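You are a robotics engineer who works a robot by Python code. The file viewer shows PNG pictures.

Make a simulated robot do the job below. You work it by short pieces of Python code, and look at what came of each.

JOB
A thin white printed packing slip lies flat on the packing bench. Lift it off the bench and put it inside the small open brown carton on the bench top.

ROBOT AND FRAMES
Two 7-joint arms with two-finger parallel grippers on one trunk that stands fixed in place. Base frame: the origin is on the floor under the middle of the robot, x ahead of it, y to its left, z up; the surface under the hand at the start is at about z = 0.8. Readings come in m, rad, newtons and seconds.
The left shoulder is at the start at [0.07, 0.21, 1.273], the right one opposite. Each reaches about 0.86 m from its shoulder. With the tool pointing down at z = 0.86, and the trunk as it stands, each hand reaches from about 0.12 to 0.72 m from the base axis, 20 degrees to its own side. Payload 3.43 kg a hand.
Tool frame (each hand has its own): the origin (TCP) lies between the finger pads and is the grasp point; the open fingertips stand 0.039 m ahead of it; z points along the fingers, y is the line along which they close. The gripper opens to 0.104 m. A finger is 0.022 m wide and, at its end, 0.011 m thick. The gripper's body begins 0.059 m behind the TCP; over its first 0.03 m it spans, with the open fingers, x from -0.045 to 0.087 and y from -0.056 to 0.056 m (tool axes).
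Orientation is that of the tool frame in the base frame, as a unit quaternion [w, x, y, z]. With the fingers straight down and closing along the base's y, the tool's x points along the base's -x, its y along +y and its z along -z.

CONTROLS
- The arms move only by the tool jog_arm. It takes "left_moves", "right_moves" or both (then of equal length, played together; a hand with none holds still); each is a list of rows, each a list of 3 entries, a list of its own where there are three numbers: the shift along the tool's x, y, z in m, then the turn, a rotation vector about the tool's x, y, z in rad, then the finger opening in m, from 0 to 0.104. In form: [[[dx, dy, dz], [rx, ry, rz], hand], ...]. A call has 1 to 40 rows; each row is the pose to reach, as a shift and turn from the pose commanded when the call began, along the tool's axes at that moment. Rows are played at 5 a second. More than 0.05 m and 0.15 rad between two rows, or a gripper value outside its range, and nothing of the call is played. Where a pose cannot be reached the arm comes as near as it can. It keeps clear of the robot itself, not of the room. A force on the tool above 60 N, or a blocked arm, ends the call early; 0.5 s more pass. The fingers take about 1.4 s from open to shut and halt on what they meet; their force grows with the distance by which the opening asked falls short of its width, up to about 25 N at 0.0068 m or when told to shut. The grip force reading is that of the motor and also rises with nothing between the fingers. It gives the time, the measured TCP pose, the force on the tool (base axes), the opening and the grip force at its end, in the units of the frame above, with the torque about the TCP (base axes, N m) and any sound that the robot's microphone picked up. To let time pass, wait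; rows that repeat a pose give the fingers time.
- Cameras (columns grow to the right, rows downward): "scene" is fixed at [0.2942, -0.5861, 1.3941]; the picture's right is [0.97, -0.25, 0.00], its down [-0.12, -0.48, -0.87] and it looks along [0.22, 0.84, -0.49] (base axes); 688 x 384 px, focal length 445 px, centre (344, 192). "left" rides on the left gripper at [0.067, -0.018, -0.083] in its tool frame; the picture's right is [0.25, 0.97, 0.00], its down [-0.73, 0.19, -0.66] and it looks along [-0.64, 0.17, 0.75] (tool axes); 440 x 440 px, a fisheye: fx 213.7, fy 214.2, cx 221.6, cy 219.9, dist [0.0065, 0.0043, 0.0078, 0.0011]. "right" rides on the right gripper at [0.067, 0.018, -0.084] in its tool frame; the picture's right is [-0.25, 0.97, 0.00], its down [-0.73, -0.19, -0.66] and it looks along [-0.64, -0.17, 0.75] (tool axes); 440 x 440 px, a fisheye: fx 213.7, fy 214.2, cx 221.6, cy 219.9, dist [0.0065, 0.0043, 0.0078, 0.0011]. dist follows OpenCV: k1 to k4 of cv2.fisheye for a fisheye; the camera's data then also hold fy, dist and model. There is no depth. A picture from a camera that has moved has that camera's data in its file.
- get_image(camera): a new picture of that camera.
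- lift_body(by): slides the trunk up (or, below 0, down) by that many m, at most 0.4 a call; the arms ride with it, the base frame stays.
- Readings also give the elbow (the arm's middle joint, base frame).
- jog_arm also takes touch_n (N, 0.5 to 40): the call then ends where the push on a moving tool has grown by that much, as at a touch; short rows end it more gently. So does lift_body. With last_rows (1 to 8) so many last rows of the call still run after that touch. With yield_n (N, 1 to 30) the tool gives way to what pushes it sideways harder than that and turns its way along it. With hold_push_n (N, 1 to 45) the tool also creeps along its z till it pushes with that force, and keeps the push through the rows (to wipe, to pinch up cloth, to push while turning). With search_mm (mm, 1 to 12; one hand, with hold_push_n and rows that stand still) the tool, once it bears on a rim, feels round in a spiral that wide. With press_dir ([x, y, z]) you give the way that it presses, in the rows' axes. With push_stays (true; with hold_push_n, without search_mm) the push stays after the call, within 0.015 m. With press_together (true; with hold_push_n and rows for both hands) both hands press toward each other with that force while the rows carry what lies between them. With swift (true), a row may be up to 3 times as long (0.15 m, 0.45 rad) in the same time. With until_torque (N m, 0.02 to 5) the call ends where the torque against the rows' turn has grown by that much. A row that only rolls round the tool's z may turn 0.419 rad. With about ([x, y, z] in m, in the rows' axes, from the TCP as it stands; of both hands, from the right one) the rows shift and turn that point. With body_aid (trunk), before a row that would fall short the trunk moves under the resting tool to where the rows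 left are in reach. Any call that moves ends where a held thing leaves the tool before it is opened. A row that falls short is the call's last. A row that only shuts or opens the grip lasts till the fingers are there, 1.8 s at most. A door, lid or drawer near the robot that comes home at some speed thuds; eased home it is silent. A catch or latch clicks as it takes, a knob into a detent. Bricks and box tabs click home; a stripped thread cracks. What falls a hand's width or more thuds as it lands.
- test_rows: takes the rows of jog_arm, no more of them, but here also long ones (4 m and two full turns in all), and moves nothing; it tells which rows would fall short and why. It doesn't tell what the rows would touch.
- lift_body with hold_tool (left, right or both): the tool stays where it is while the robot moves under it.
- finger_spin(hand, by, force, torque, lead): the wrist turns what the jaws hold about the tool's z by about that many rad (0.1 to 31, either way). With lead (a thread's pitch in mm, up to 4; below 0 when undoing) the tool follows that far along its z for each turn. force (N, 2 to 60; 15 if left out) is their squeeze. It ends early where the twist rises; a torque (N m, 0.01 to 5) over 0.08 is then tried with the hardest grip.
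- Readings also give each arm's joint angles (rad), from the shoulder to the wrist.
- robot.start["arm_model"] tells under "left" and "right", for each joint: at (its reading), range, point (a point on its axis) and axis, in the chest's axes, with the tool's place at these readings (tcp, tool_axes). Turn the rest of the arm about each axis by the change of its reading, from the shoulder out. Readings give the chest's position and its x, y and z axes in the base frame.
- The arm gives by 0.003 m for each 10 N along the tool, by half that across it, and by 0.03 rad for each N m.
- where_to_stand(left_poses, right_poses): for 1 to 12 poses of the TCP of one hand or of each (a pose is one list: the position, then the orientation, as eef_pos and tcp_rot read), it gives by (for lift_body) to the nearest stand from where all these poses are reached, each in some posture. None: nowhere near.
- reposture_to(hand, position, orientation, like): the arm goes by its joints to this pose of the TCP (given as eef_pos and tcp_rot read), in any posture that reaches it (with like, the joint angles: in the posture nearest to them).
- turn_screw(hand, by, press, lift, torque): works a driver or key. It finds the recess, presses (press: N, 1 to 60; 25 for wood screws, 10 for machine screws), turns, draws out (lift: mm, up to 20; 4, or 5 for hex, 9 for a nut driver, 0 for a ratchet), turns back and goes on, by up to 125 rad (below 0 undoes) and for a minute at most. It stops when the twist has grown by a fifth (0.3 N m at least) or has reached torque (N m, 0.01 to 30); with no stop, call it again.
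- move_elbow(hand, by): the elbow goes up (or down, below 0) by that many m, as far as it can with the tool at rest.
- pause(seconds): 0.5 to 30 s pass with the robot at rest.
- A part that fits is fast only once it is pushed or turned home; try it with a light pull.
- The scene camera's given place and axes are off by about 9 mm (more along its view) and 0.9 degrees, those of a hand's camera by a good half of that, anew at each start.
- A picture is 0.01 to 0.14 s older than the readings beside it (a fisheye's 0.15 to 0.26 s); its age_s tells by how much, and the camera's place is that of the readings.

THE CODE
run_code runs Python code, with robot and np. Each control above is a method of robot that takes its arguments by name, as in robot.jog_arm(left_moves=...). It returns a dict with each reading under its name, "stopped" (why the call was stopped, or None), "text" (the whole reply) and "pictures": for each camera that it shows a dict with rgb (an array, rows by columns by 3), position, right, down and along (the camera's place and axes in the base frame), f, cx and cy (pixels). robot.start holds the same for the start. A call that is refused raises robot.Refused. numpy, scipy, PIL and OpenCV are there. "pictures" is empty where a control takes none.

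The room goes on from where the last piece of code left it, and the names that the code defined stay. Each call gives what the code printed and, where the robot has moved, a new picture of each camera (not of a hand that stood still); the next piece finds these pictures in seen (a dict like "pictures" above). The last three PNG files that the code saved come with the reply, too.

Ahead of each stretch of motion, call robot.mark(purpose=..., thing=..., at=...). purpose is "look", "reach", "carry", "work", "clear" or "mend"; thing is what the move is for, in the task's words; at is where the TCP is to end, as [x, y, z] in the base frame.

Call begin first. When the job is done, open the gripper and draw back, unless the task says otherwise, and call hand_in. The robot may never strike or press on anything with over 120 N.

Request:
begin()

```text
The code runs in /workdir/runs/start0.
time: 0.0
left_eef_pos: [0.4799, 0.1875, 1.2121]
left_tcp_rot: [-0.001, 0.0, 1.0, 0.0]
left_force: [0.4, 0.5, -0.7]
left_moment: [0.03, 0.01, -0.02]
left_grip_width: 0.1039
left_grasp_force: 0.1
left_joint angles: [2.299, 0.531, -1.936, 1.81, -1.461, 0.604, 2.768]
left_elbow: [0.3178, 0.3676, 1.4792]
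right_eef_pos: [0.4272, -0.1222, 1.2517]
right_tcp_rot: [-0.001, 0.0, 1.0, 0.0]
right_force: [-0.1, 0.1, 1.0]
right_moment: [0.03, 0.01, 0.0]
right_grip_width: 0.1038
right_grasp_force: 0.0
right_joint angles: [2.372, 0.433, -1.782, 1.918, -1.459, 0.723, 3.018]
right_elbow: [0.3043, -0.3294, 1.5077]
trunk travel left (down, up): [-0.767, 0.173]
chest position: [0.0052, 0.0008, 1.2733]
chest axes: [[1.0, 0.0, -0.0038], [0.0, 1.0, -0.0002], [0.0038, 0.0002, 1.0]]
at 0 s; pictures: scene, right, left
```

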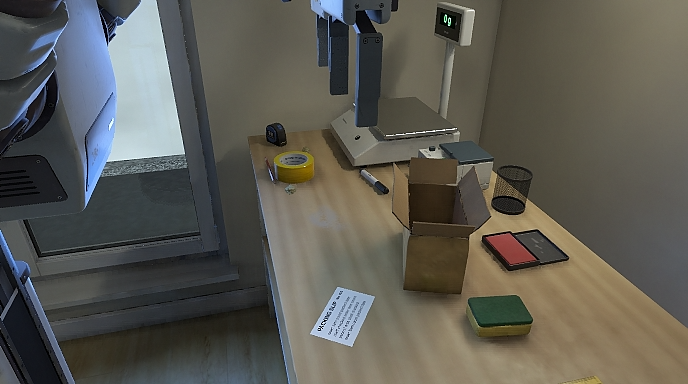

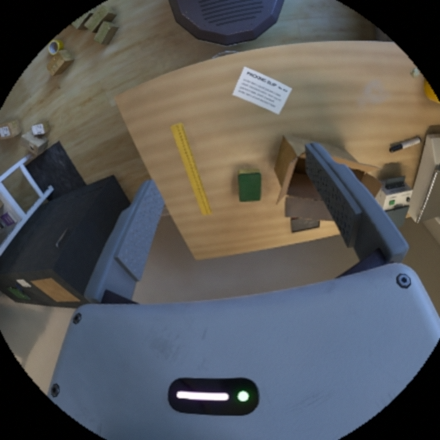

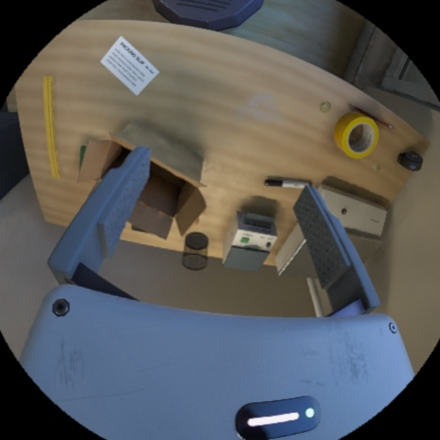

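```python
import numpy as np, cv2
from PIL import Image
S=robot.start
print(S.keys())
for k,v in S['pictures'].items():
    print(k,{a:(b if a!='rgb' else b.shape) for a,b in v.items()})
def up(p,name,box=None,s=3):
    im=p['rgb']
    if box: im=im[box[1]:box[3],box[0]:box[2]]
    Image.fromarray(np.asarray(im,dtype=np.uint8)).resize((im.shape[1]*s,im.shape[0]*s),Image.BICUBIC).save(name)
P0=S['pictures']
up(P0['scene'],'a.png',(240,120,600,384),4)
up(P0['right'],'b.png',(180,20,420,260),5)
up(P0['left'],'c.png',(40,10,280,250),5)
print(S['arm_model'])
print(S['text'])
```

```text
dict_keys(['stopped', 'text', 'time', 'left_eef_pos', 'left_tcp_rot', 'left_force', 'left_moment', 'left_grip_width', 'left_grasp_force', 'left_joint angles', 'left_elbow', 'right_eef_pos', 'right_tcp_rot', 'right_force', 'right_moment', 'right_grip_width', 'right_grasp_force', 'right_joint angles', 'right_elbow', 'trunk travel left (down, up)', 'chest position', 'chest axes', 'pictures', 'arm_model'])
scene {'position': array([ 0.2942, -0.5861,  1.3941]), 'right': array([ 0.9676, -0.2525,  0.    ]), 'down': array([-0.1246, -0.4773, -0.8698]), 'along': array([ 0.2196,  0.8417, -0.4933]), 'f': 445.4, 'cx': 344.0, 'cy': 192.0, 'age_s': 0.072, 'rgb': (384, 688, 3)}
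right {'position': array([ 0.3614, -0.1048,  1.3364]), 'right': array([ 2.541e-01,  9.671e-01, -9.000e-04]), 'down': array([ 0.731 , -0.1914,  0.655 ]), 'along': array([ 0.6334, -0.1671, -0.7556]), 'f': 213.7, 'cx': 221.6, 'cy': 219.9, 'fy': 214.2, 'dist': array([0.0065, 0.0043, 0.0078, 0.0011]), 'model': 'fisheye', 'age_s': 0.241, 'rgb': (440, 440, 3)}
left {'position': array([0.4112, 0.1714, 1.2959]), 'right': array([-0.2543,  0.9671,  0.    ]), 'down': array([0.73  , 0.1919, 0.6559]), 'along': array([ 0.6343,  0.1668, -0.7548]), 'f': 213.7, 'cx': 221.6, 'cy': 219.9, 'fy': 214.2, 'dist': array([0.0065, 0.0043, 0.0078, 0.0011]), 'model': 'fisheye', 'age_s': 0.204, 'rgb': (440, 440, 3)}
{'left': {'at': [2.29947, 0.53041, -1.93574, 1.8106, -1.46067, 0.60301, 2.76862], 'range': [[-1.15192, 2.96706], [-0.40143, 2.56563], [-2.56563, 2.56563], [0.03491, 2.51327], [-1.46608, 1.46608], [-2.00713, 2.00713], [-3.00197, 3.00197]], 'point': [[0.0651, 0.1385, 0.0005], [0.0651, 0.2092, 0.0005], [0.1335, 0.2631, 0.062], [0.3108, 0.3644, 0.207], [0.4278, 0.172, 0.2047], [0.4682, 0.1877, 0.1426], [0.4686, 0.1877, 0.0876]], 'axis': [[0.0, -1.0, -0.0002], [-0.6687, -0.0002, 0.7435], [-0.6414, -0.5057, -0.577], [0.4905, 0.308, -0.8152], [-0.7632, -0.2998, -0.5724], [-0.3643, 0.9313, -0.0021], [-0.0067, -0.0004, 1.0]], 'slides': [False, False, False, False, False, False, False], 'tcp': [0.4696, 0.1877, -0.0569], 'tool_axes': [[-1.0, 0.0, -0.0067], [0.0, 1.0, 0.0004], [0.0067, 0.0004, -1.0]]}, 'right': {'at': [2.37225, 0.43319, -1.78268, 1.91812, -1.45944, 0.72239, 3.01837], 'range': [[-1.15192, 2.96706], [-0.40143, 2.56563], [-2.56563, 2.56563], [0.03491, 2.51327], [-1.46608, 1.46608], [-2.00713, 2.00713], [-3.00197, 3.00197]], 'point': [[0.0651, -0.1391, 0.0005], [0.0651, -0.2098, 0.0004],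 [0.1322, -0.2546, 0.0702], [0.3017, -0.3321, 0.2374], [0.3678, -0.1168, 0.2394], [0.4179, -0.1229, 0.1829], [0.4183, -0.1229, 0.1279]], 'axis': [[0.0, -1.0, -0.0002], [0.721, 0.0002, -0.6929], [0.629, -0.4199, 0.6543], [-0.6437, 0.1907, 0.7411], [0.7398, -0.0928, 0.6664], [0.1231, 0.9924, 0.0016], [0.0071, 0.0007, -1.0]], 'slides': [False, False, False, False, False, False, False], 'tcp': [0.4194, -0.1228, -0.0165], 'tool_axes': [[-1.0, 0.0002, -0.0071], [0.0002, 1.0, 0.0007], [0.0071, 0.0007, -1.0]]}}
time: 0.0
left_eef_pos: [0.4799, 0.1875, 1.2121]
left_tcp_rot: [-0.001, 0.0, 1.0, 0.0]
left_force: [0.4, 0.5, -0.7]
left_moment: [0.03, 0.01, -0.02]
left_grip_width: 0.1039
left_grasp_force: 0.1
left_joint angles: [2.299, 0.531, -1.936, 1.81, -1.461, 0.604, 2.768]
left_elbow: [0.3178, 0.3676, 1.4792]
right_eef_pos: [0.4272, -0.1222, 1.2517]
right_tcp_rot: [-0.001, 0.0, 1.0, 0.0]
right_force: [-0.1, 0.1, 1.0]
right_moment: [0.03, 0.01, 0.0]
right_grip_width: 0.1038
right_grasp_force: 0.0
right_joint angles: [2.372, 0.433, -1.782, 1.918, -1.459, 0.723, 3.018]
right_elbow: [0.3043, -0.3294, 1.5077]
trunk travel left (down, up): [-0.767, 0.173]
chest position: [0.0052, 0.0008, 1.2733]
chest axes: [[1.0, 0.0, -0.0038], [0.0, 1.0, -0.0002], [0.0038, 0.0002, 1.0]]
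at 0 s; pictures: a.png, b.png, c.png
```

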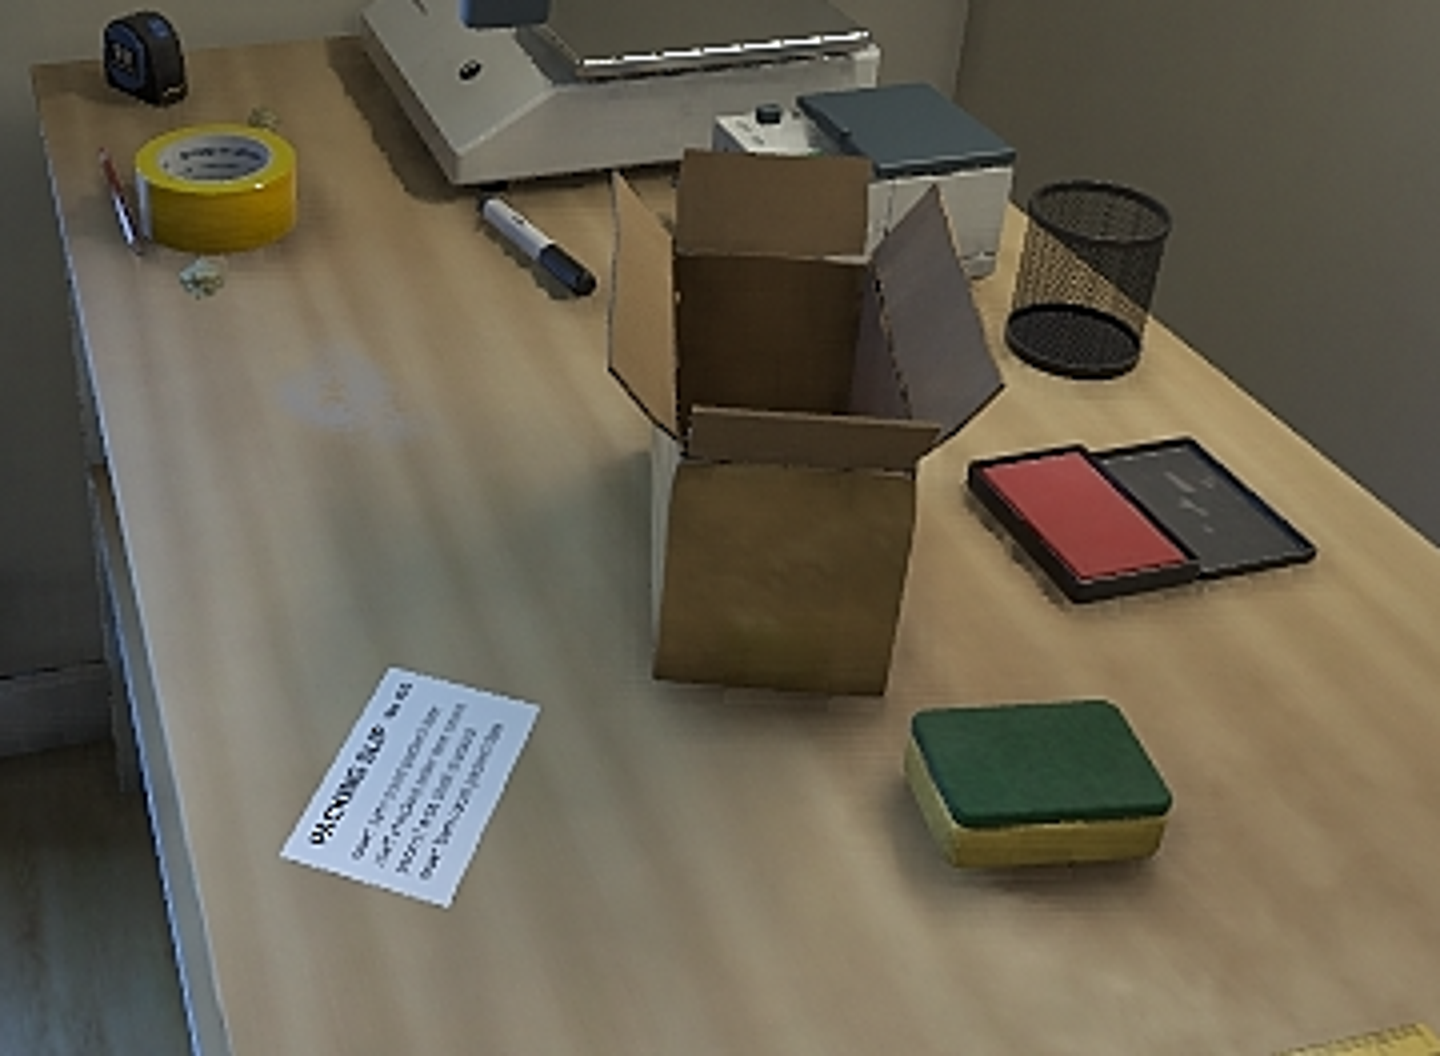

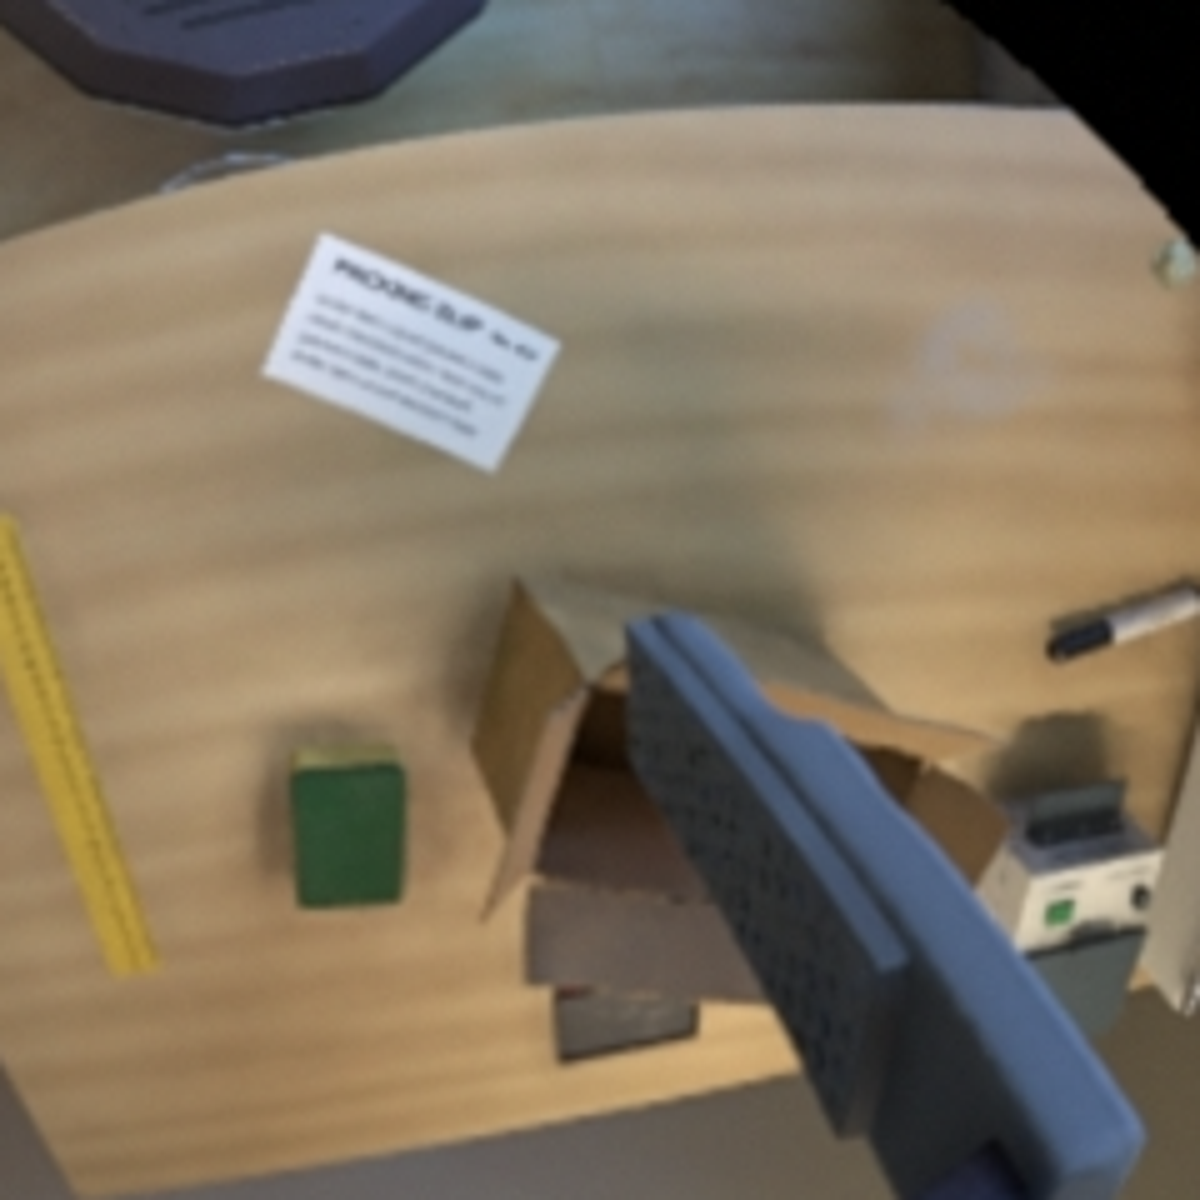

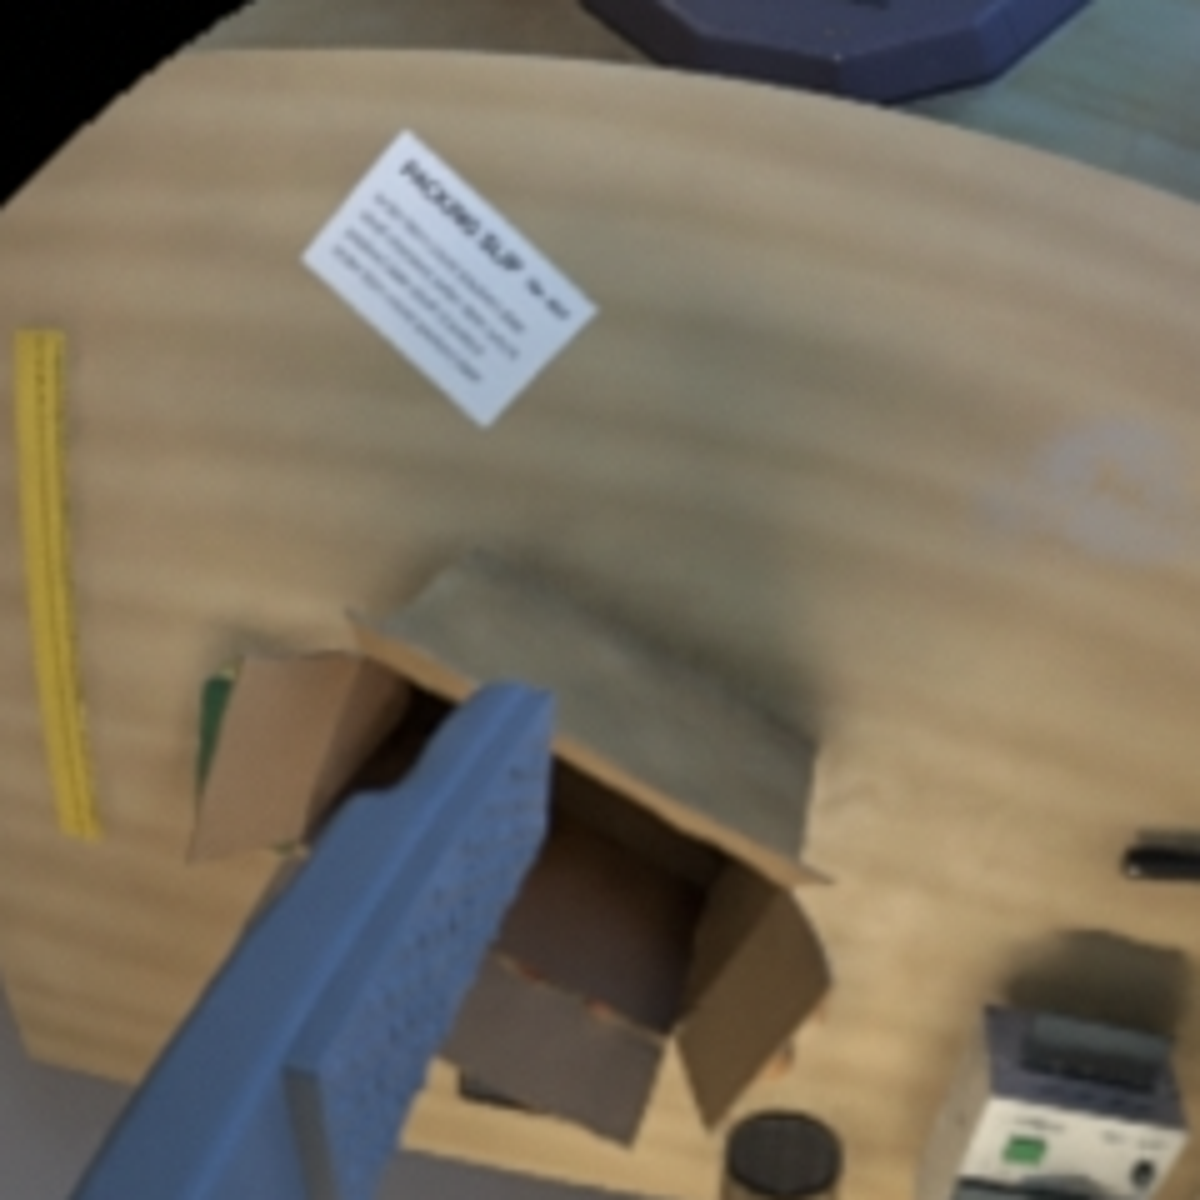

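```python
def ray(p,uv):
    u,v=uv
    if p.get('model')=='fisheye':
        K=np.array([[p['f'],0,p['cx']],[0,p['fy'],p['cy']],[0,0,1.]])
        x=(u-p['cx'])/p['f'];y=(v-p['cy'])/p['fy']
        td=np.hypot(x,y);t=td;k=p['dist']
        for _ in range(30):
            t-= (t*(1+k[0]*t**2+k[1]*t**4+k[2]*t**6+k[3]*t**8)-td)/(1+3*k[0]*t**2+5*k[1]*t**4+7*k[2]*t**6+9*k[3]*t**8)
        d=np.array([x/td*np.sin(t),y/td*np.sin(t),np.cos(t)])
    else:
        d=np.array([(u-p['cx'])/p['f'],(v-p['cy'])/p['f'],1.])
    d=d[0]*p['right']+d[1]*p['down']+d[2]*p['along']
    return np.array(p['position']),d/np.linalg.norm(d)
def proj(p,X):
    X=np.asarray(X,float)-p['position']
    c=np.stack([X@p['right'],X@p['down'],X@p['along']],-1)
    if p.get('model')=='fisheye':
        r=np.hypot(c[...,0],c[...,1]);t=np.arctan2(r,c[...,2]);k=p['dist']
        td=t*(1+k[0]*t**2+k[1]*t**4+k[2]*t**6+k[3]*t**8)
        return np.stack([p['cx']+p['f']*td*c[...,0]/r,p['cy']+p['fy']*td*c[...,1]/r],-1)
    return np.stack([p['cx']+p['f']*c[...,0]/c[...,2],p['cy']+p['f']*c[...,1]/c[...,2]],-1)
def onz(p,uv,z):
    o,d=ray(p,uv);return o+d*(z-o[2])/d[2]
def tri(*rs):
    A=np.zeros((3,3));b=np.zeros(3)
    for o,d in rs:
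        M=np.eye(3)-np.outer(d,d);A+=M;b+=M@o
    X=np.linalg.solve(A,b)
    return X,[np.linalg.norm(np.cross(X-o,d)) for o,d in rs]
np.set_printoptions(precision=4,suppress=True)
def cs(u,v): return (240+(u+.5)/4-.5,120+(v+.5)/4-.5)
def cr(u,v): return (180+(u+.5)/5-.5,20+(v+.5)/5-.5)
def cl(u,v): return (40+(u+.5)/5-.5,10+(v+.5)/5-.5)
sc=[cs(279,855),cs(390,667),cs(541,705),cs(449,908)]
rc=[cr(323,232),cr(563,343),cr(495,474),cr(260,373)]
lc=[cl(406,128),cl(601,310),cl(485,429),cl(300,259)]
for a,b,c in zip(sc,rc,lc):
    print(tri(ray(P0['scene'],a),ray(P0['right'],b),ray(P0['left'],c)))
    print('  ',onz(P0['scene'],a,.8),onz(P0['right'],b,.8),onz(P0['left'],c,.8))
print('edge')
for uv in [(32,70),(100,420),(160,700),(232,1050)]: print(onz(P0['scene'],cs(*uv),.8))
for uv in [(0,240),(300,156),(600,113),(900,102)]: print(onz(P0['right'],cr(*uv),.8))
for uv in [(200,52),(500,55),(900,106),(1190,205)]: print(onz(P0['left'],cl(*uv),.8))
print('box bottom')
for uv in [(654,678),(884,696)]: print(onz(P0['scene'],cs(*uv),.8))
print(onz(P0['right'],cr(517,577),.8),onz(P0['right'],cr(472,745),.8),onz(P0['left'],cl(473,553),.8),onz(P0['left'],cl(817,743),.8))
```

```text
(array([ 0.3739, -0.0551,  0.8172]), [np.float64(0.001464297991483317), np.float64(0.0016787920266222126), np.float64(0.0023212943976881717)])
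   [ 0.3751 -0.038   0.8   ] [ 0.3731 -0.0548  0.8   ] [ 0.3749 -0.0625  0.8   ]
(array([0.4463, 0.0462, 0.8169]), [np.float64(0.001343789400785471), np.float64(0.0027457057186362995), np.float64(0.0025566098668490587)])
   [0.4505 0.0666 0.8   ] [0.447 0.049 0.8  ] [0.45   0.0427 0.8   ]
(array([0.5067, 0.002 , 0.8182]), [np.float64(0.0011968276202344984), np.float64(0.003018201017549275), np.float64(0.0022225855651504004)])
   [0.514  0.0223 0.8   ] [0.5091 0.0038 0.8   ] [ 0.5125 -0.0036  0.8   ]
(array([ 0.4346, -0.0993,  0.8167]), [np.float64(0.0005745123202814026), np.float64(0.002444276479379797), np.float64(0.002359299317420155)])
   [ 0.4387 -0.0844  0.8   ] [ 0.4345 -0.0999  0.8   ] [ 0.4378 -0.1084  0.8   ]
edge
[0.3336 0.8835 0.8   ]
[0.3348 0.3223 0.8   ]
[0.3379 0.0718 0.8   ]
[ 0.3393 -0.1297  0.8   ]
[ 0.3362 -0.1992  0.8   ]
[ 0.3348 -0.0564  0.8   ]
[0.3351 0.0869 0.8   ]
[0.3342 0.2511 0.8   ]
[ 0.3388 -0.1749  0.8   ]
[ 0.3394 -0.0245  0.8   ]
[0.336  0.1474 0.8   ]
[0.3409 0.2752 0.8   ]
box bottom
[0.5733 0.0264 0.8   ]
[ 0.676  -0.0135  0.8   ]
[0.5671 0.0074 0.8   ] [ 0.6626 -0.0305  0.8   ] [ 0.5747 -0.0031  0.8   ] [0.6412 0.1835 0.8   ]
at 0 s; pictures: none, as the robot has not moved
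```

```python
from scipy.spatial.transform import Rotation as Rot, Slerp
pts={'rimNL':((682,458),(590,685),(365,655)),'rimNR':((917,472),(530,880),(305,845)),'rimFL':((677,254),(922,765),(790,888)),'rimFR':((868,260),None,(672,1035)),
'Lflap_n':((610,368),None,(347,608)),'Lflap_f':((615,170),(1000,740),(833,882)),'Rflap_n':((1003,385),(527,985),None),'Rflap_f':((936,187),None,(632,1148)),
'Nflap_l':((693,406),(553,712),(245,655)),'Nflap_r':((940,427),(482,922),(188,862)),'Fflap_l':((684,150),(1008,822),(832,985)),'Fflap_r':((871,157),None,(712,1133)),
'botNL':((654,678),(517,577),(473,553)),'botNR':((884,696),(472,745),None)}
BOX={}
for k,(a,b,c) in pts.items():
    rs=[]
    if a: rs.append(ray(P0['scene'],cs(*a)))
    if b: rs.append(ray(P0['right'],cr(*b)))
    if c: rs.append(ray(P0['left'],cl(*c)))
    X,e=tri(*rs);BOX[k]=X;print(k,X,np.array(e))
def q2R(q): return Rot.from_quat([q[1],q[2],q[3],q[0]])
def R2q(R):
    q=R.as_quat();return [q[3],q[0],q[1],q[2]]
RD=Rot.from_matrix(np.diag([-1.,1,-1]))
def Rz(d): return Rot.from_euler('z',d,degrees=True)
def Rside(phi,pitch):
    # tool z heads phi (deg from +x), pitch deg below level; tool x level, to the left of the heading
    f=np.radians(phi);p=np.radians(pitch)
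    z=np.array([np.cos(f)*np.cos(p),np.sin(f)*np.cos(p),-np.sin(p)]);x=np.array([-np.sin(f),np.cos(f),0])
    return Rot.from_matrix(np.stack([x,np.cross(z,x),z],1))
def row(p0,R0,p,R,w): return [list(map(float,R0.inv().apply(np.array(p)-p0))),list(map(float,(R0.inv()*R).as_rotvec())),float(w)]
p0=np.array(S['right_eef_pos']);R0=q2R(S['right_tcp_rot'])
for phi in (20,35,50):
  for pitch in (0,15):
    way=[([0.45,-0.015,0.92],Rz(40)*RD),([0.45,-0.015,0.86],Rz(40)*RD),([0.375,-0.06,0.86],Rz(40+phi-54)*RD),([0.33,-0.09,0.92],Rside(80,60)),([0.26,-0.14,0.83],Rside(phi,pitch)),([0.295,-0.115,0.82],Rside(phi,pitch)),([0.33,-0.1,1.0],Rside(phi,pitch+10)),([0.6,0.0,1.15],Rside(69,65)),([0.63,0.03,0.96],Rside(69,70))]
    r=robot.test_rows(right_moves=[row(p0,R0,p,R,0.04) for p,R in way])
    print(phi,pitch,r['text'])
```

```text
rimNL [0.5688 0.0057 0.9431] [0.0018 0.0044 0.0035]
rimNR [ 0.6636 -0.0275  0.9398] [0.0032 0.0044 0.0021]
rimFL [0.637  0.1798 0.9424] [0.0036 0.006  0.0031]
rimFR [0.7263 0.1459 0.946 ] [0.003 0.003]
Lflap_n [0.5372 0.0203 0.9875] [0.0006 0.0006]
Lflap_f [0.602  0.1917 0.9881] [0.0055 0.0079 0.0033]
Rflap_n [ 0.6818 -0.0455  0.9928] [0.005 0.005]
Rflap_f [0.7556 0.1386 0.9886] [0.0025 0.0025]
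Nflap_l [ 0.5563 -0.0211  0.9872] [0.0044 0.006  0.0024]
Nflap_r [ 0.649  -0.0582  0.9848] [0.0047 0.0057 0.0021]
Fflap_l [0.6436 0.2011 0.9911] [0.0048 0.0063 0.0025]
Fflap_r [0.7345 0.1713 0.9923] [0.0034 0.0034]
botNL [0.5636 0.0042 0.8206] [0.0007 0.0042 0.0041]
botNR [ 0.6581 -0.0332  0.8184] [0.0051 0.0051]
20 0 right hand would fall short: row 3, 4, 5, 7, 8, 9 (row 3: joint 5, 7 at its end (1 is at the shoulder); short by 0.012 m and 0.07 rad; another posture of the arm reaches the last pose; with body_aid the robot looks for a place from which the rows are in reach)
20 15 right hand would fall short: row 3, 4, 5, 7, 8, 9 (row 3: joint 5, 7 at its end (1 is at the shoulder); short by 0.012 m and 0.07 rad; another posture of the arm reaches the last pose; with body_aid the robot looks for a place from which the rows are in reach)
35 0 right hand would fall short: row 4, 7, 8, 9 (row 4: joint 5, 7 at its end (1 is at the shoulder); short by 0.028 m and 0.262 rad; another posture of the arm reaches the last pose; with body_aid the robot looks for a place from which the rows are in reach)
35 15 right hand would fall short: row 4, 7, 8, 9 (row 4: joint 5, 7 at its end (1 is at the shoulder); short by 0.028 m and 0.262 rad; another posture of the arm reaches the last pose; with body_aid the robot looks for a place from which the rows are in reach)
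50 0 right hand would fall short: row 8, 9 (row 8: joint 4 at its end (1 is at the shoulder); short by 0.297 m and 0.925 rad; another posture of the arm reaches the last pose; with body_aid the robot looks for a place from which the rows are in reach)
50 15 right hand would fall short: row 7, 8, 9 (row 7: joint 4 at its end (1 is at the shoulder); short by 0.035 m and 0.035 rad; another posture of the arm reaches the last pose; with body_aid the robot looks for a place from which the rows are in reach)
at 0 s; pictures: scene
```

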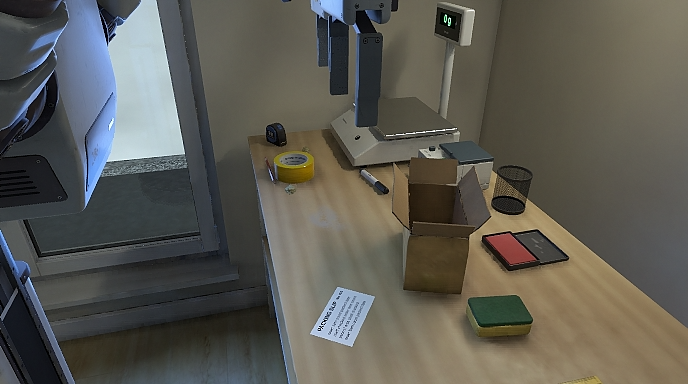

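```python
from scipy.optimize import least_squares
AM=S['arm_model'];CP=np.array(S['chest position']);CA=np.array(S['chest axes']).T
def rodr(a,t):
    K=np.array([[0,-a[2],a[1]],[a[2],0,-a[0]],[-a[1],a[0],0]]);return np.eye(3)+np.sin(t)*K+(1-np.cos(t))*K@K
MM={h:{k:np.array(v,float) for k,v in AM[h].items()} for h in AM}
for h in MM: MM[h]['axis']/=np.linalg.norm(MM[h]['axis'],axis=1)[:,None]
def fk(h,q,dz=0,full=False):
    m=MM[h];R=np.eye(3);t=np.zeros(3);pts=[];axs=[]
    for i in range(7):
        pts.append(R@m['point'][i]+t);axs.append(R@m['axis'][i])
        Ri=rodr(m['axis'][i],q[i]-m['at'][i]);ti=m['point'][i]-Ri@m['point'][i]
        t=R@ti+t;R=R@Ri
    p=CA@(R@m['tcp']+t)+CP+[0,0,dz];Rt=CA@R@m['tool_axes'].T
    if full: return p,Rt,np.array(pts)@CA.T+CP+[0,0,dz],np.array(axs)@CA.T
    return p,Rt
def ik(h,p,R,q0,dz=0,w=0.003):
    Rm=R.as_matrix();lo,hi=MM[h]['range'].T
    def f(q):
        a,b=fk(h,q,dz);return np.r_[a-p,0.2*Rot.from_matrix(b@Rm.T).as_rotvec(),w*(q-q0)*0.1]
    s=least_squares(f,np.clip(q0,lo+1e-3,hi-1e-3),bounds=(lo,hi),max_nfev=60)
    return s.x,np.linalg.norm(s.fun[:6])
for h in ('left','right'): print(fk(h,MM[h]['at']))
rng=np.random.default_rng(0)
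def sols(h,p,R,n=25,dz=0):
    lo,hi=MM[h]['range'].T;out=[]
    for i in range(n):
        q,e=ik(h,np.array(p),R,rng.uniform(lo,hi),dz)
        if e<1e-3: out.append(q)
    out.sort(key=lambda q:q[0])
    for q in out: print('   ',np.round(q,2),'elbow',np.round(fk(h,q,dz,True)[2][3],2))
for nm,p,R in [('slide',[0.45,-0.015,0.86],Rz(40)*RD),('grasp',[0.295,-0.115,0.82],Rside(40,10)),('box',[0.63,0.03,0.96],Rside(69,70))]:
    print(nm);sols('right',p,R)
```

```text
(array([0.4746, 0.1885, 1.2146]), array([[-1.    ,  0.    ,  0.0029],
       [-0.    ,  1.    ,  0.0002],
       [-0.0029,  0.0002, -1.    ]]))
(array([ 0.4245, -0.122 ,  1.2552]), array([[-1.    ,  0.0002,  0.0033],
       [ 0.0002,  1.    ,  0.0005],
       [-0.0033,  0.0005, -1.    ]]))
slide
    [ 1.26  0.15 -1.62  1.54 -1.47 -0.31  2.25] elbow [ 0.41 -0.23  1.16]
    [ 1.26  0.15 -1.62  1.54 -1.47 -0.31  2.25] elbow [ 0.41 -0.23  1.16]
    [ 1.32  0.15 -1.72  1.56 -1.39 -0.25  2.28] elbow [ 0.41 -0.23  1.18]
    [ 1.76 -0.11 -2.5   1.68 -0.61  0.09  2.62] elbow [ 0.42 -0.15  1.31]
    [ 1.78 -0.15 -2.57  1.69 -0.53  0.11  2.66] elbow [ 0.42 -0.14  1.32]
grasp
    [-0.64  0.25 -0.    1.91 -0.58  0.2   1.57] elbow [-0.11 -0.3   0.98]
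    [-0.63  0.15  0.13  1.9  -0.74  0.18  1.52] elbow [-0.11 -0.27  0.97]
    [-0.63  0.4  -0.19  1.92 -0.34  0.23  1.64] elbow [-0.1  -0.34  0.99]
    [-0.6   0.51 -0.36  1.92 -0.14  0.24  1.7 ] elbow [-0.08 -0.37  1.  ]
    [-0.57 -0.06  0.41  1.86 -1.09  0.09  1.42] elbow [-0.1  -0.2   0.96]
    [-0.3   0.8  -1.02  1.91  0.48  0.22  1.9 ] elbow [ 0.01 -0.45  1.01]
    [-0.16  0.84 -1.25  1.9   0.64  0.2   1.95] elbow [ 0.04 -0.45  1.02]
    [ 0.04  0.86 -1.58  1.89  0.86  0.15  2.01] elbow [ 0.08 -0.46  1.02]
    [ 0.15  0.85 -1.74  1.88  0.97  0.13  2.04] elbow [ 0.1  -0.46  1.02]
    [ 0.17  0.85 -1.78  1.87  1.    0.12  2.05] elbow [ 0.11 -0.46  1.02]
    [ 0.42  0.77 -2.19  1.84  1.28  0.03  2.12] elbow [ 0.16 -0.44  1.02]
    [2.63 2.49 2.54 1.92 0.12 0.24 1.78] elbow [-0.05 -0.41  1.01]
    [2.63 2.49 2.53 1.92 0.12 0.24 1.79] elbow [-0.05 -0.41  1.01]
box
    [ 0.77 -0.38  0.02  1.19  0.02 -1.79  0.57] elbow [ 0.32 -0.08  1.06]
    [ 0.77 -0.37 -0.02  1.18  0.14 -1.79  0.48] elbow [ 0.32 -0.08  1.06]
    [ 0.78 -0.37 -0.04  1.18  0.23 -1.79  0.42] elbow [ 0.32 -0.08  1.06]
    [ 0.85 -0.36 -0.19  1.05  0.87 -1.79 -0.08] elbow [ 0.34 -0.08  1.08]
    [ 0.92 -0.38 -0.2   0.93  1.16 -1.77 -0.35] elbow [ 0.35 -0.07  1.1 ]
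    [ 1.02 -0.25  0.21  0.71 -1.47 -1.57  1.91] elbow [ 0.38 -0.13  1.12]
    [ 1.24 -0.02 -0.81  0.71 -1.47 -0.59  2.4 ] elbow [ 0.41 -0.18  1.18]
    [ 1.24 -0.02 -0.81  0.71 -1.47 -0.59  2.4 ] elbow [ 0.41 -0.18  1.18]
    [ 1.24 -0.02 -0.81  0.71 -1.47 -0.59  2.4 ] elbow [ 0.41 -0.18  1.18]
    [ 1.3   0.02 -1.06  0.77 -1.4  -0.36  2.52] elbow [ 0.42 -0.19  1.19]
    [ 1.32  0.03 -1.13  0.79 -1.38 -0.3   2.55] elbow [ 0.42 -0.19  1.2 ]
    [ 1.39  0.06 -1.36  0.86 -1.29 -0.11  2.66] elbow [ 0.42 -0.2   1.22]
    [ 1.53  0.07 -1.73  0.97 -1.07  0.15  2.88] elbow [ 0.43 -0.2   1.25]
    [ 1.79 -0.03 -2.43  1.16 -0.42  0.45 -2.87] elbow [ 0.42 -0.18  1.33]
    [ 1.82 -0.07 -2.57  1.17 -0.27  0.48 -2.75] elbow [ 0.42 -0.17  1.34]
    [ 1.82 -0.07 -2.57  1.17 -0.27  0.48 -2.75] elbow [ 0.42 -0.17  1.34]
at 0 s; pictures: none, as the robot has not moved
```

```python
qs,_=ik('right',np.array([0.45,-0.015,0.86]),Rz(54)*RD,np.array([1.32,0.15,-1.72,1.56,-1.39,-0.25,2.28]))
qe,_=ik('right',np.array([0.37,-0.05,0.90]),Rz(40)*RD,qs)
qg,_=ik('right',np.array([0.265,-0.14,0.825]),Rside(40,8),np.array([0.04,0.86,-1.58,1.89,0.86,0.15,2.01]))
ql,_=ik('right',np.array([0.32,-0.11,0.92]),Rside(40,15),qg)
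qb,_=ik('right',np.array([0.61,0.01,1.14]),Rside(69,65),np.array([1.39,0.06,-1.36,0.86,-1.29,-0.11,2.66]))
print(qs,qe,qg,ql,qb,sep='\n')
def jpath(a,b,n):
    out=[]
    for s in np.linspace(0,1,n+1)[1:]:
        p,R=fk('right',a+(b-a)*s);out.append((p,Rot.from_matrix(R)))
    return out
for a,b in ((qe,qg),(ql,qb)):
    for p,R in jpath(a,b,8): print(p,'z',R.as_matrix()[:,2],'x',R.as_matrix()[:,0])
    print()
way=[([0.45,-0.015,0.92],Rz(54)*RD),([0.45,-0.015,0.86],Rz(54)*RD),([0.37,-0.05,0.86],Rz(40)*RD),([0.37,-0.05,0.9],Rz(40)*RD)]+jpath(qe,qg,8)+[([0.295,-0.115,0.82],Rside(40,8)),([0.32,-0.11,0.92],Rside(40,15))]+jpath(ql,qb,8)+[([0.63,0.03,0.96],Rside(69,70))]
r=robot.test_rows(right_moves=[row(p0,R0,p,R,0.04) for p,R in way]);print(r['text'],r.keys())
```

```text
[ 1.3365  0.1439 -1.7471  1.5647 -1.3589 -0.2306  2.0451]
[ 1.3826  0.2486 -1.7341  2.0395 -1.4661 -0.2573  2.6649]
[-0.0252  0.9124 -1.5935  1.8793  0.9305  0.2713  2.0187]
[ 0.1474  1.0104 -1.5558  2.3233  0.7733 -0.2026  1.8747]
[ 1.6775  0.211  -1.2875  1.1818 -1.4661  0.0749  2.9383]
[0.3019 0.0019 0.8654] z [-0.2474  0.2775 -0.9283] x [-0.8276 -0.5588  0.0535]
[0.2578 0.0491 0.8577] z [-0.3635  0.5506 -0.7515] x [-0.8877 -0.4494  0.1002]
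[0.2418 0.0807 0.8618] z [-0.33   0.777 -0.536] x [-0.9426 -0.3015  0.1432]
[0.2483 0.0881 0.8644] z [-0.168   0.9242 -0.3429] x [-0.9771 -0.11    0.1823]
[0.2654 0.0671 0.8586] z [ 0.074   0.9749 -0.2101] x [-0.9711  0.1183  0.2071]
[0.2798 0.0181 0.8449] z [ 0.3383  0.9297 -0.1458] x [-0.9107  0.3624  0.198 ]
[ 0.2811 -0.0538  0.8304] z [ 0.5761  0.8066 -0.1326] x [-0.796   0.5904  0.133 ]
[ 0.265 -0.14   0.825] z [ 0.7586  0.6365 -0.1392] x [-0.6428  0.766  -0.    ]

[ 0.3565 -0.0518  0.914 ] z [ 0.6092  0.7654 -0.2076] x [-0.787   0.6156 -0.0399]
[ 0.398  -0.0074  0.9085] z [ 0.4667  0.8533 -0.2326] x [-0.8838  0.4597 -0.0868]
[0.4458 0.0226 0.9094] z [ 0.3426  0.8836 -0.3192] x [-0.9395  0.3221 -0.1168]
[0.4974 0.0389 0.9228] z [ 0.2529  0.8599 -0.4435] x [-0.9675  0.223  -0.1193]
[0.5468 0.0433 0.9528] z [ 0.1992  0.7893 -0.5808] x [-0.9796  0.176  -0.0969]
[0.5866 0.0382 1.0007] z [ 0.1732  0.6814 -0.7112] x [-0.9807  0.1862 -0.0605]
[0.6095 0.0262 1.0646] z [ 0.1618  0.5464 -0.8217] x [-0.9678  0.2504 -0.024 ]
[0.61 0.01 1.14] z [ 0.1515  0.3945 -0.9063] x [-0.9336  0.3584  0.    ]

every row is in reach dict_keys(['stopped', 'text', 'every row is in reach', 'pictures'])
at 0 s; pictures: scene
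```

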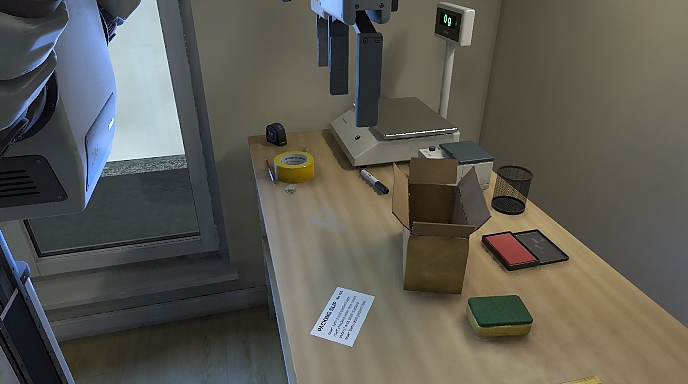

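```python
def slerp(Ra,Rb,s): return Ra*Rot.from_rotvec((Ra.inv()*Rb).as_rotvec()*s)
for phi in (30,40):
 for y0 in (54,75):
  for var in (0,1):
    Ra=Rz(y0+phi-54)*RD;Rg=Rside(phi,6);Rb=Rside(69,68)
    way=[([0.45,-0.015,0.92],Rz(y0)*RD),([0.45,-0.015,0.86],Rz(y0)*RD),([0.375,-0.03,0.86],Ra),([0.37,-0.03,0.88],Ra),
     ([0.32,-0.04,0.875],slerp(Ra,Rg,.3)),([0.275,-0.07,0.85],slerp(Ra,Rg,.65)),([0.26,-0.11,0.825],Rg),([0.295,-0.09,0.82],Rg),([0.30,-0.09,0.85],Rg)]
    if var==0: way+=[([0.38,-0.10,0.93],slerp(Rg,Rb,.33)),([0.48,-0.09,1.06],slerp(Rg,Rb,.66))]
    else: way+=[([0.39,-0.07,0.9],Rside(68,22)),([0.47,-0.06,1.05],Rside(76,48))]
    way+=[([0.61,-0.01,1.15],Rb),([0.64,0.05,0.97],Rb)]
    r=robot.test_rows(right_moves=[row(p0,R0,p,R,0.04) for p,R in way]);print(phi,y0,var,r['text'])
```

```text
30 54 0 right hand would fall short: row 11, 12, 13 (row 11: joint 7 at its end (1 is at the shoulder); short by 0.071 m and 0.175 rad; another posture of the arm reaches the last pose; with body_aid the robot looks for a place from which the rows are in reach)
30 54 1 right hand would fall short: row 12 (row 12: joint 5, 7 at its end (1 is at the shoulder); short by 0.165 m and 0.349 rad; another posture of the arm reaches the last pose; with body_aid the robot looks for a place from which the rows are in reach)
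30 75 0 right hand would fall short: row 11, 12, 13 (row 11: joint 7 at its end (1 is at the shoulder); short by 0.071 m and 0.175 rad; another posture of the arm reaches the last pose; with body_aid the robot looks for a place from which the rows are in reach)
30 75 1 right hand would fall short: row 12 (row 12: joint 5, 7 at its end (1 is at the shoulder); short by 0.165 m and 0.349 rad; another posture of the arm reaches the last pose; with body_aid the robot looks for a place from which the rows are in reach)
40 54 0 right hand would fall short: row 11, 12, 13 (row 11: joint 7 at its end (1 is at the shoulder); short by 0.068 m and 0.175 rad; another posture of the arm reaches the last pose; with body_aid the robot looks for a place from which the rows are in reach)
40 54 1 right hand would fall short: row 12 (row 12: joint 5, 7 at its end (1 is at the shoulder); short by 0.166 m and 0.349 rad; another posture of the arm reaches the last pose; with body_aid the robot looks for a place from which the rows are in reach)
40 75 0 right hand would fall short: row 11, 12, 13 (row 11: joint 7 at its end (1 is at the shoulder); short by 0.068 m and 0.175 rad; another posture of the arm reaches the last pose; with body_aid the robot looks for a place from which the rows are in reach)
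40 75 1 right hand would fall short: row 12 (row 12: joint 5, 7 at its end (1 is at the shoulder); short by 0.165 m and 0.349 rad; another posture of the arm reaches the last pose; with body_aid the robot looks for a place from which the rows are in reach)
at 0 s; pictures: scene
```

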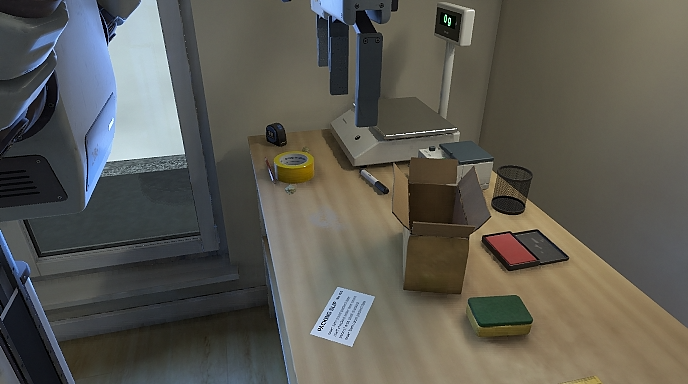

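```python
up(P0['scene'],'a.png',(280,0,440,140),7)
up(P0['right'],'b.png',None,3)
for h in ('right','left'):
    p=np.array(S[h+'_eef_pos']);R=q2R(S[h+'_tcp_rot'])
    for t in ([0,.052,.039],[0,-.052,.039],[0,-.056,-.059],[-.045,-.056,-.059]):
        print(h,t,proj(P0['scene'],p+R.apply(t)),proj(P0[h],p+R.apply(t)))
```

```text
right [0, 0.052, 0.039] [342.6713 107.4005] [298.873  158.8849]
right [0, -0.052, 0.039] [367.5545 138.9962] [151.3203 192.317 ]
right [0, -0.056, -0.059] [371.7877  42.6348] [ 95.1392 326.0552]
right [-0.045, -0.056, -0.059] [416.9161  40.3218] [147.5394 355.6683]
left [0, 0.052, 0.039] [328.7843  73.379 ] [289.1054 195.6044]
left [0, -0.052, 0.039] [342.4728  88.8654] [141.9268 162.7415]
left [0, -0.056, -0.059] [343.1183  28.6867] [ 57.8359 296.9108]
left [-0.045, -0.056, -0.059] [370.2388  27.5107] [ 89.1474 336.0968]
at 0 s; pictures: a.png, b.png
```

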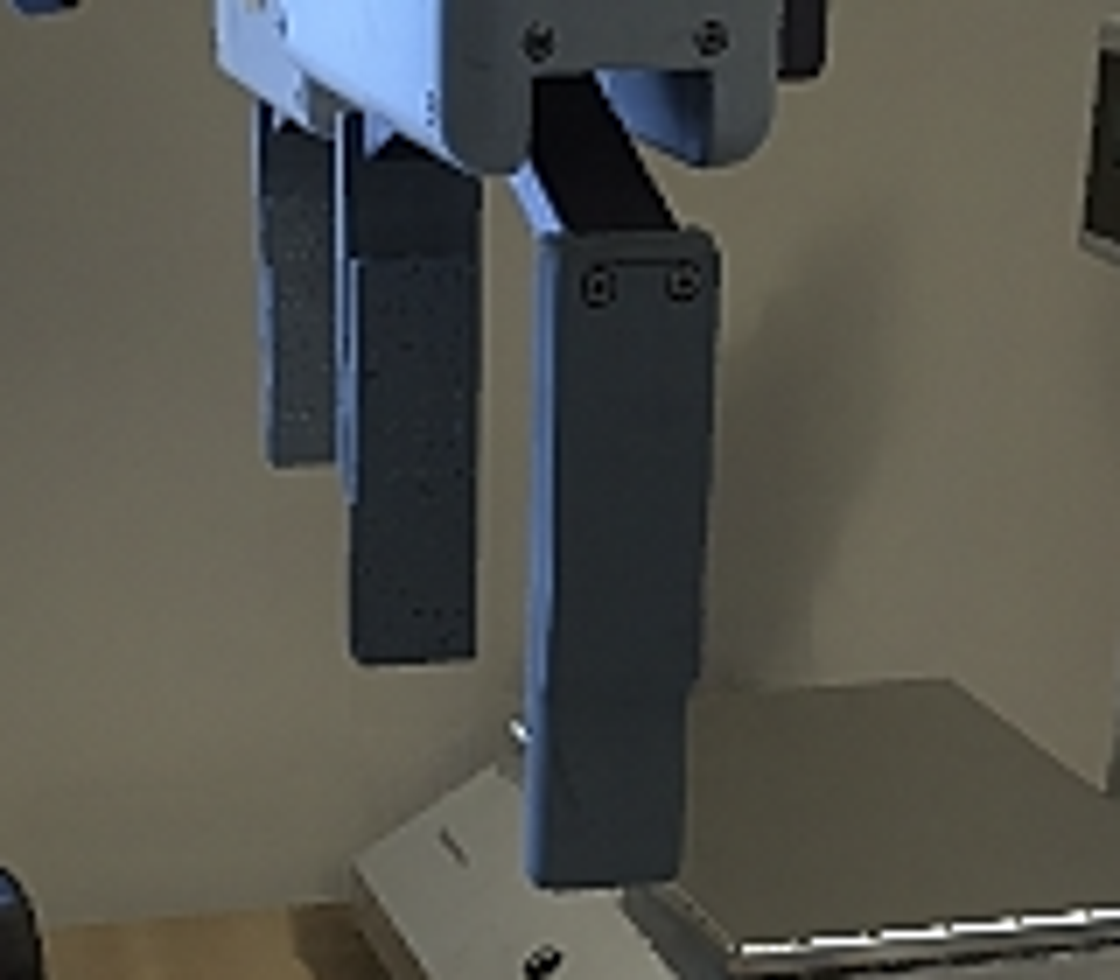

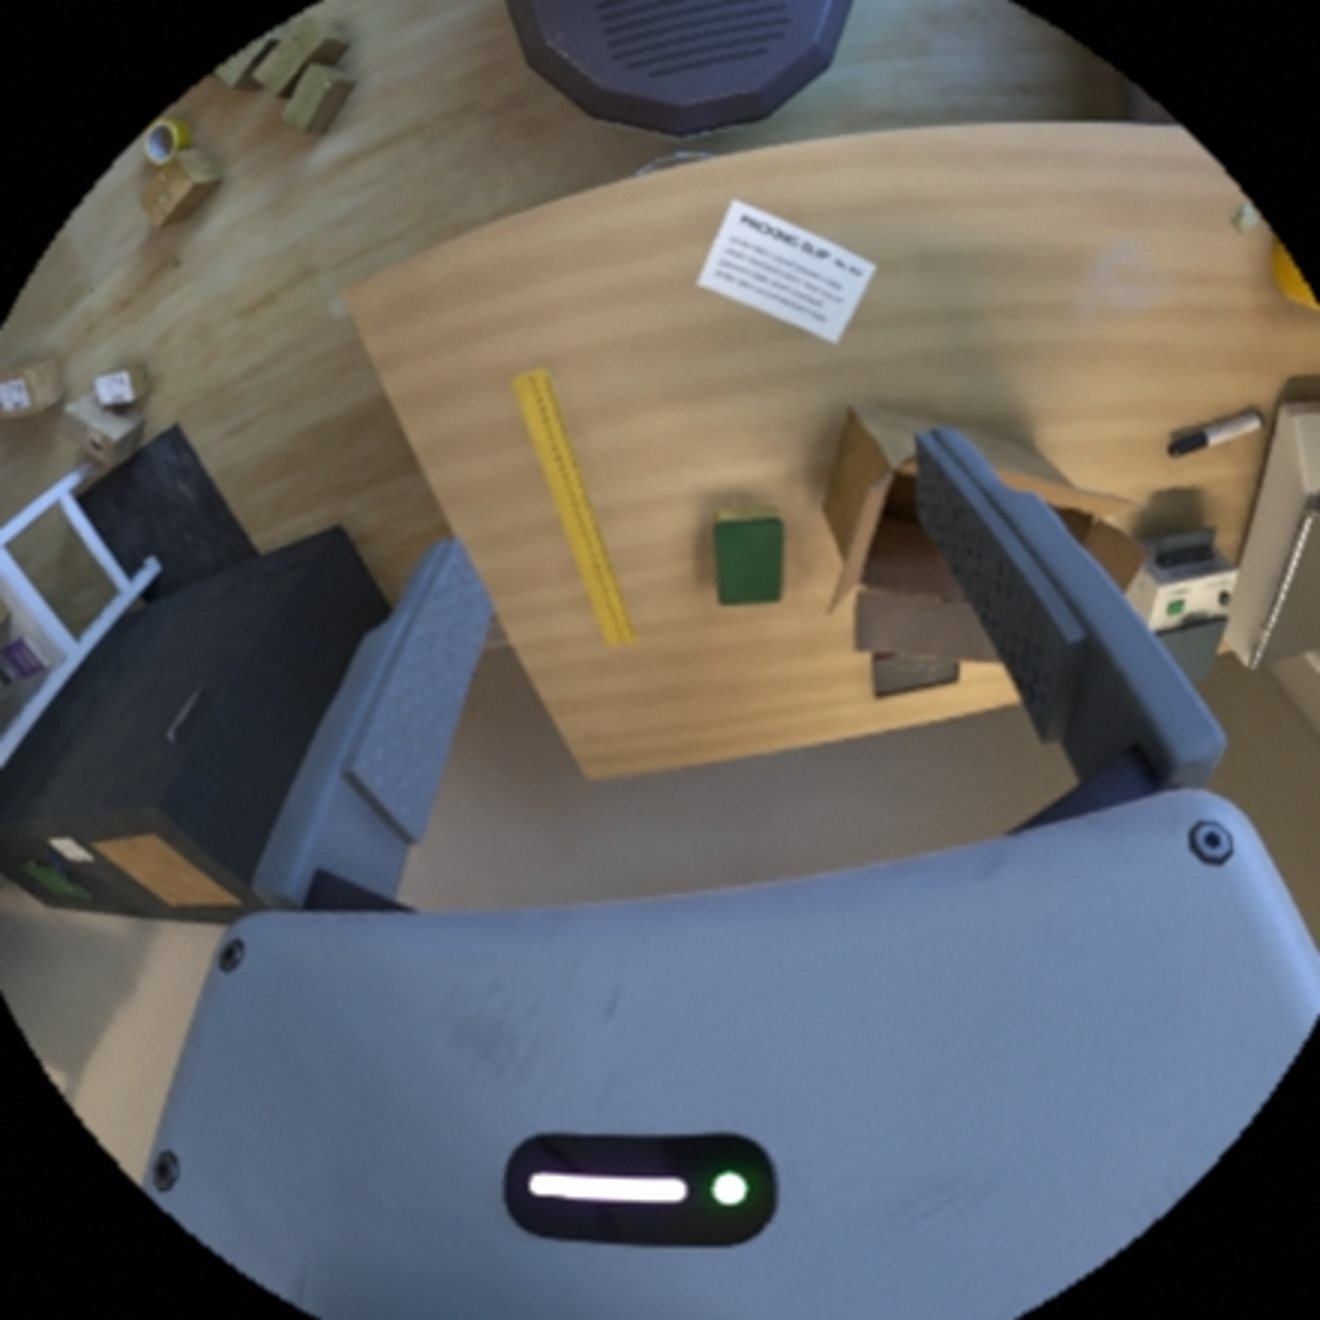

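```python
from scipy.interpolate import PchipInterpolator, CubicSpline
from scipy.spatial.transform import RotationSpline
CMD={'p':p0.copy(),'R':R0,'w':0.104}
def plan(way,step=0.035,astep=0.11,nmin=3):
    ps=np.array([CMD['p']]+[w[0] for w in way],float);Rs=[CMD['R']]+[w[1] for w in way];ws=[CMD['w']]+[w[2] for w in way]
    d=[max(np.linalg.norm(ps[i+1]-ps[i])/step,(Rs[i].inv()*Rs[i+1]).magnitude()/astep,1e-3) for i in range(len(way))]
    t=np.r_[0,np.cumsum(d)];n=max(nmin,int(np.ceil(t[-1]*1.3)))
    v=np.minimum(1,np.minimum(np.arange(n)+.7,n-np.arange(n)-.3)/max(1,n*.25));s=np.cumsum(v)/v.sum()*t[-1];s[-1]=t[-1]
    P=PchipInterpolator(t,ps)(s);RR=RotationSpline(t,Rot.concatenate(Rs))(s);W=PchipInterpolator(t,ws)(s)
    return [(P[i],RR[i],float(np.clip(W[i],0,.104))) for i in range(n)]
def rows_of(path): return [row(CMD['p'],CMD['R'],p,R,w) for p,R,w in path]
def show(r):
    print({k:v for k,v in r.items() if k not in('text','pictures') and not k.startswith('left') and k!='chest axes'})
def play(path,**kw):
    r=robot.jog_arm(right_moves=rows_of(path),**kw)
    if r['stopped'] or kw.get('hold_push_n'): CMD.update(p=np.array(r['right_eef_pos']),R=q2R(r['right_tcp_rot']),w=path[-1][2])
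    else: CMD.update(p=np.array(path[-1][0]),R=path[-1][1],w=path[-1][2])
    show(r);return r
R1=Rz(54.5)*RD
path=plan([([0.447,-0.017,0.90],R1,0.03)])
t=robot.test_rows(right_moves=rows_of(path));print(len(path),t['text'])
if 'every row' in t['text']:
    robot.mark(purpose='reach',thing='packing slip',at=[0.447,-0.017,0.86])
    r1=play(path)
```

```text
14 every row is in reach
{'stopped': None, 'time': 4.0, 'right_eef_pos': [0.4478, -0.0178, 0.9031], 'right_tcp_rot': [0.001, -0.456, 0.89, -0.003], 'right_force': [-0.1, -1.0, 1.2], 'right_moment': [0.05, 0.01, -0.01], 'right_grip_width': 0.0314, 'right_grasp_force': 0.0, 'right_joint angles': [1.712, 0.054, -2.175, 1.761, -0.963, 0.026, 2.299], 'right_elbow': [0.4258, -0.203, 1.3059], "right joints allow a turn about the tool's z of": [0.873, -5.411], 'trunk travel left (down, up)': [-0.767, 0.173], 'chest position': [0.0052, 0.0013, 1.2735]}
at 4 s; pictures: scene, right
```

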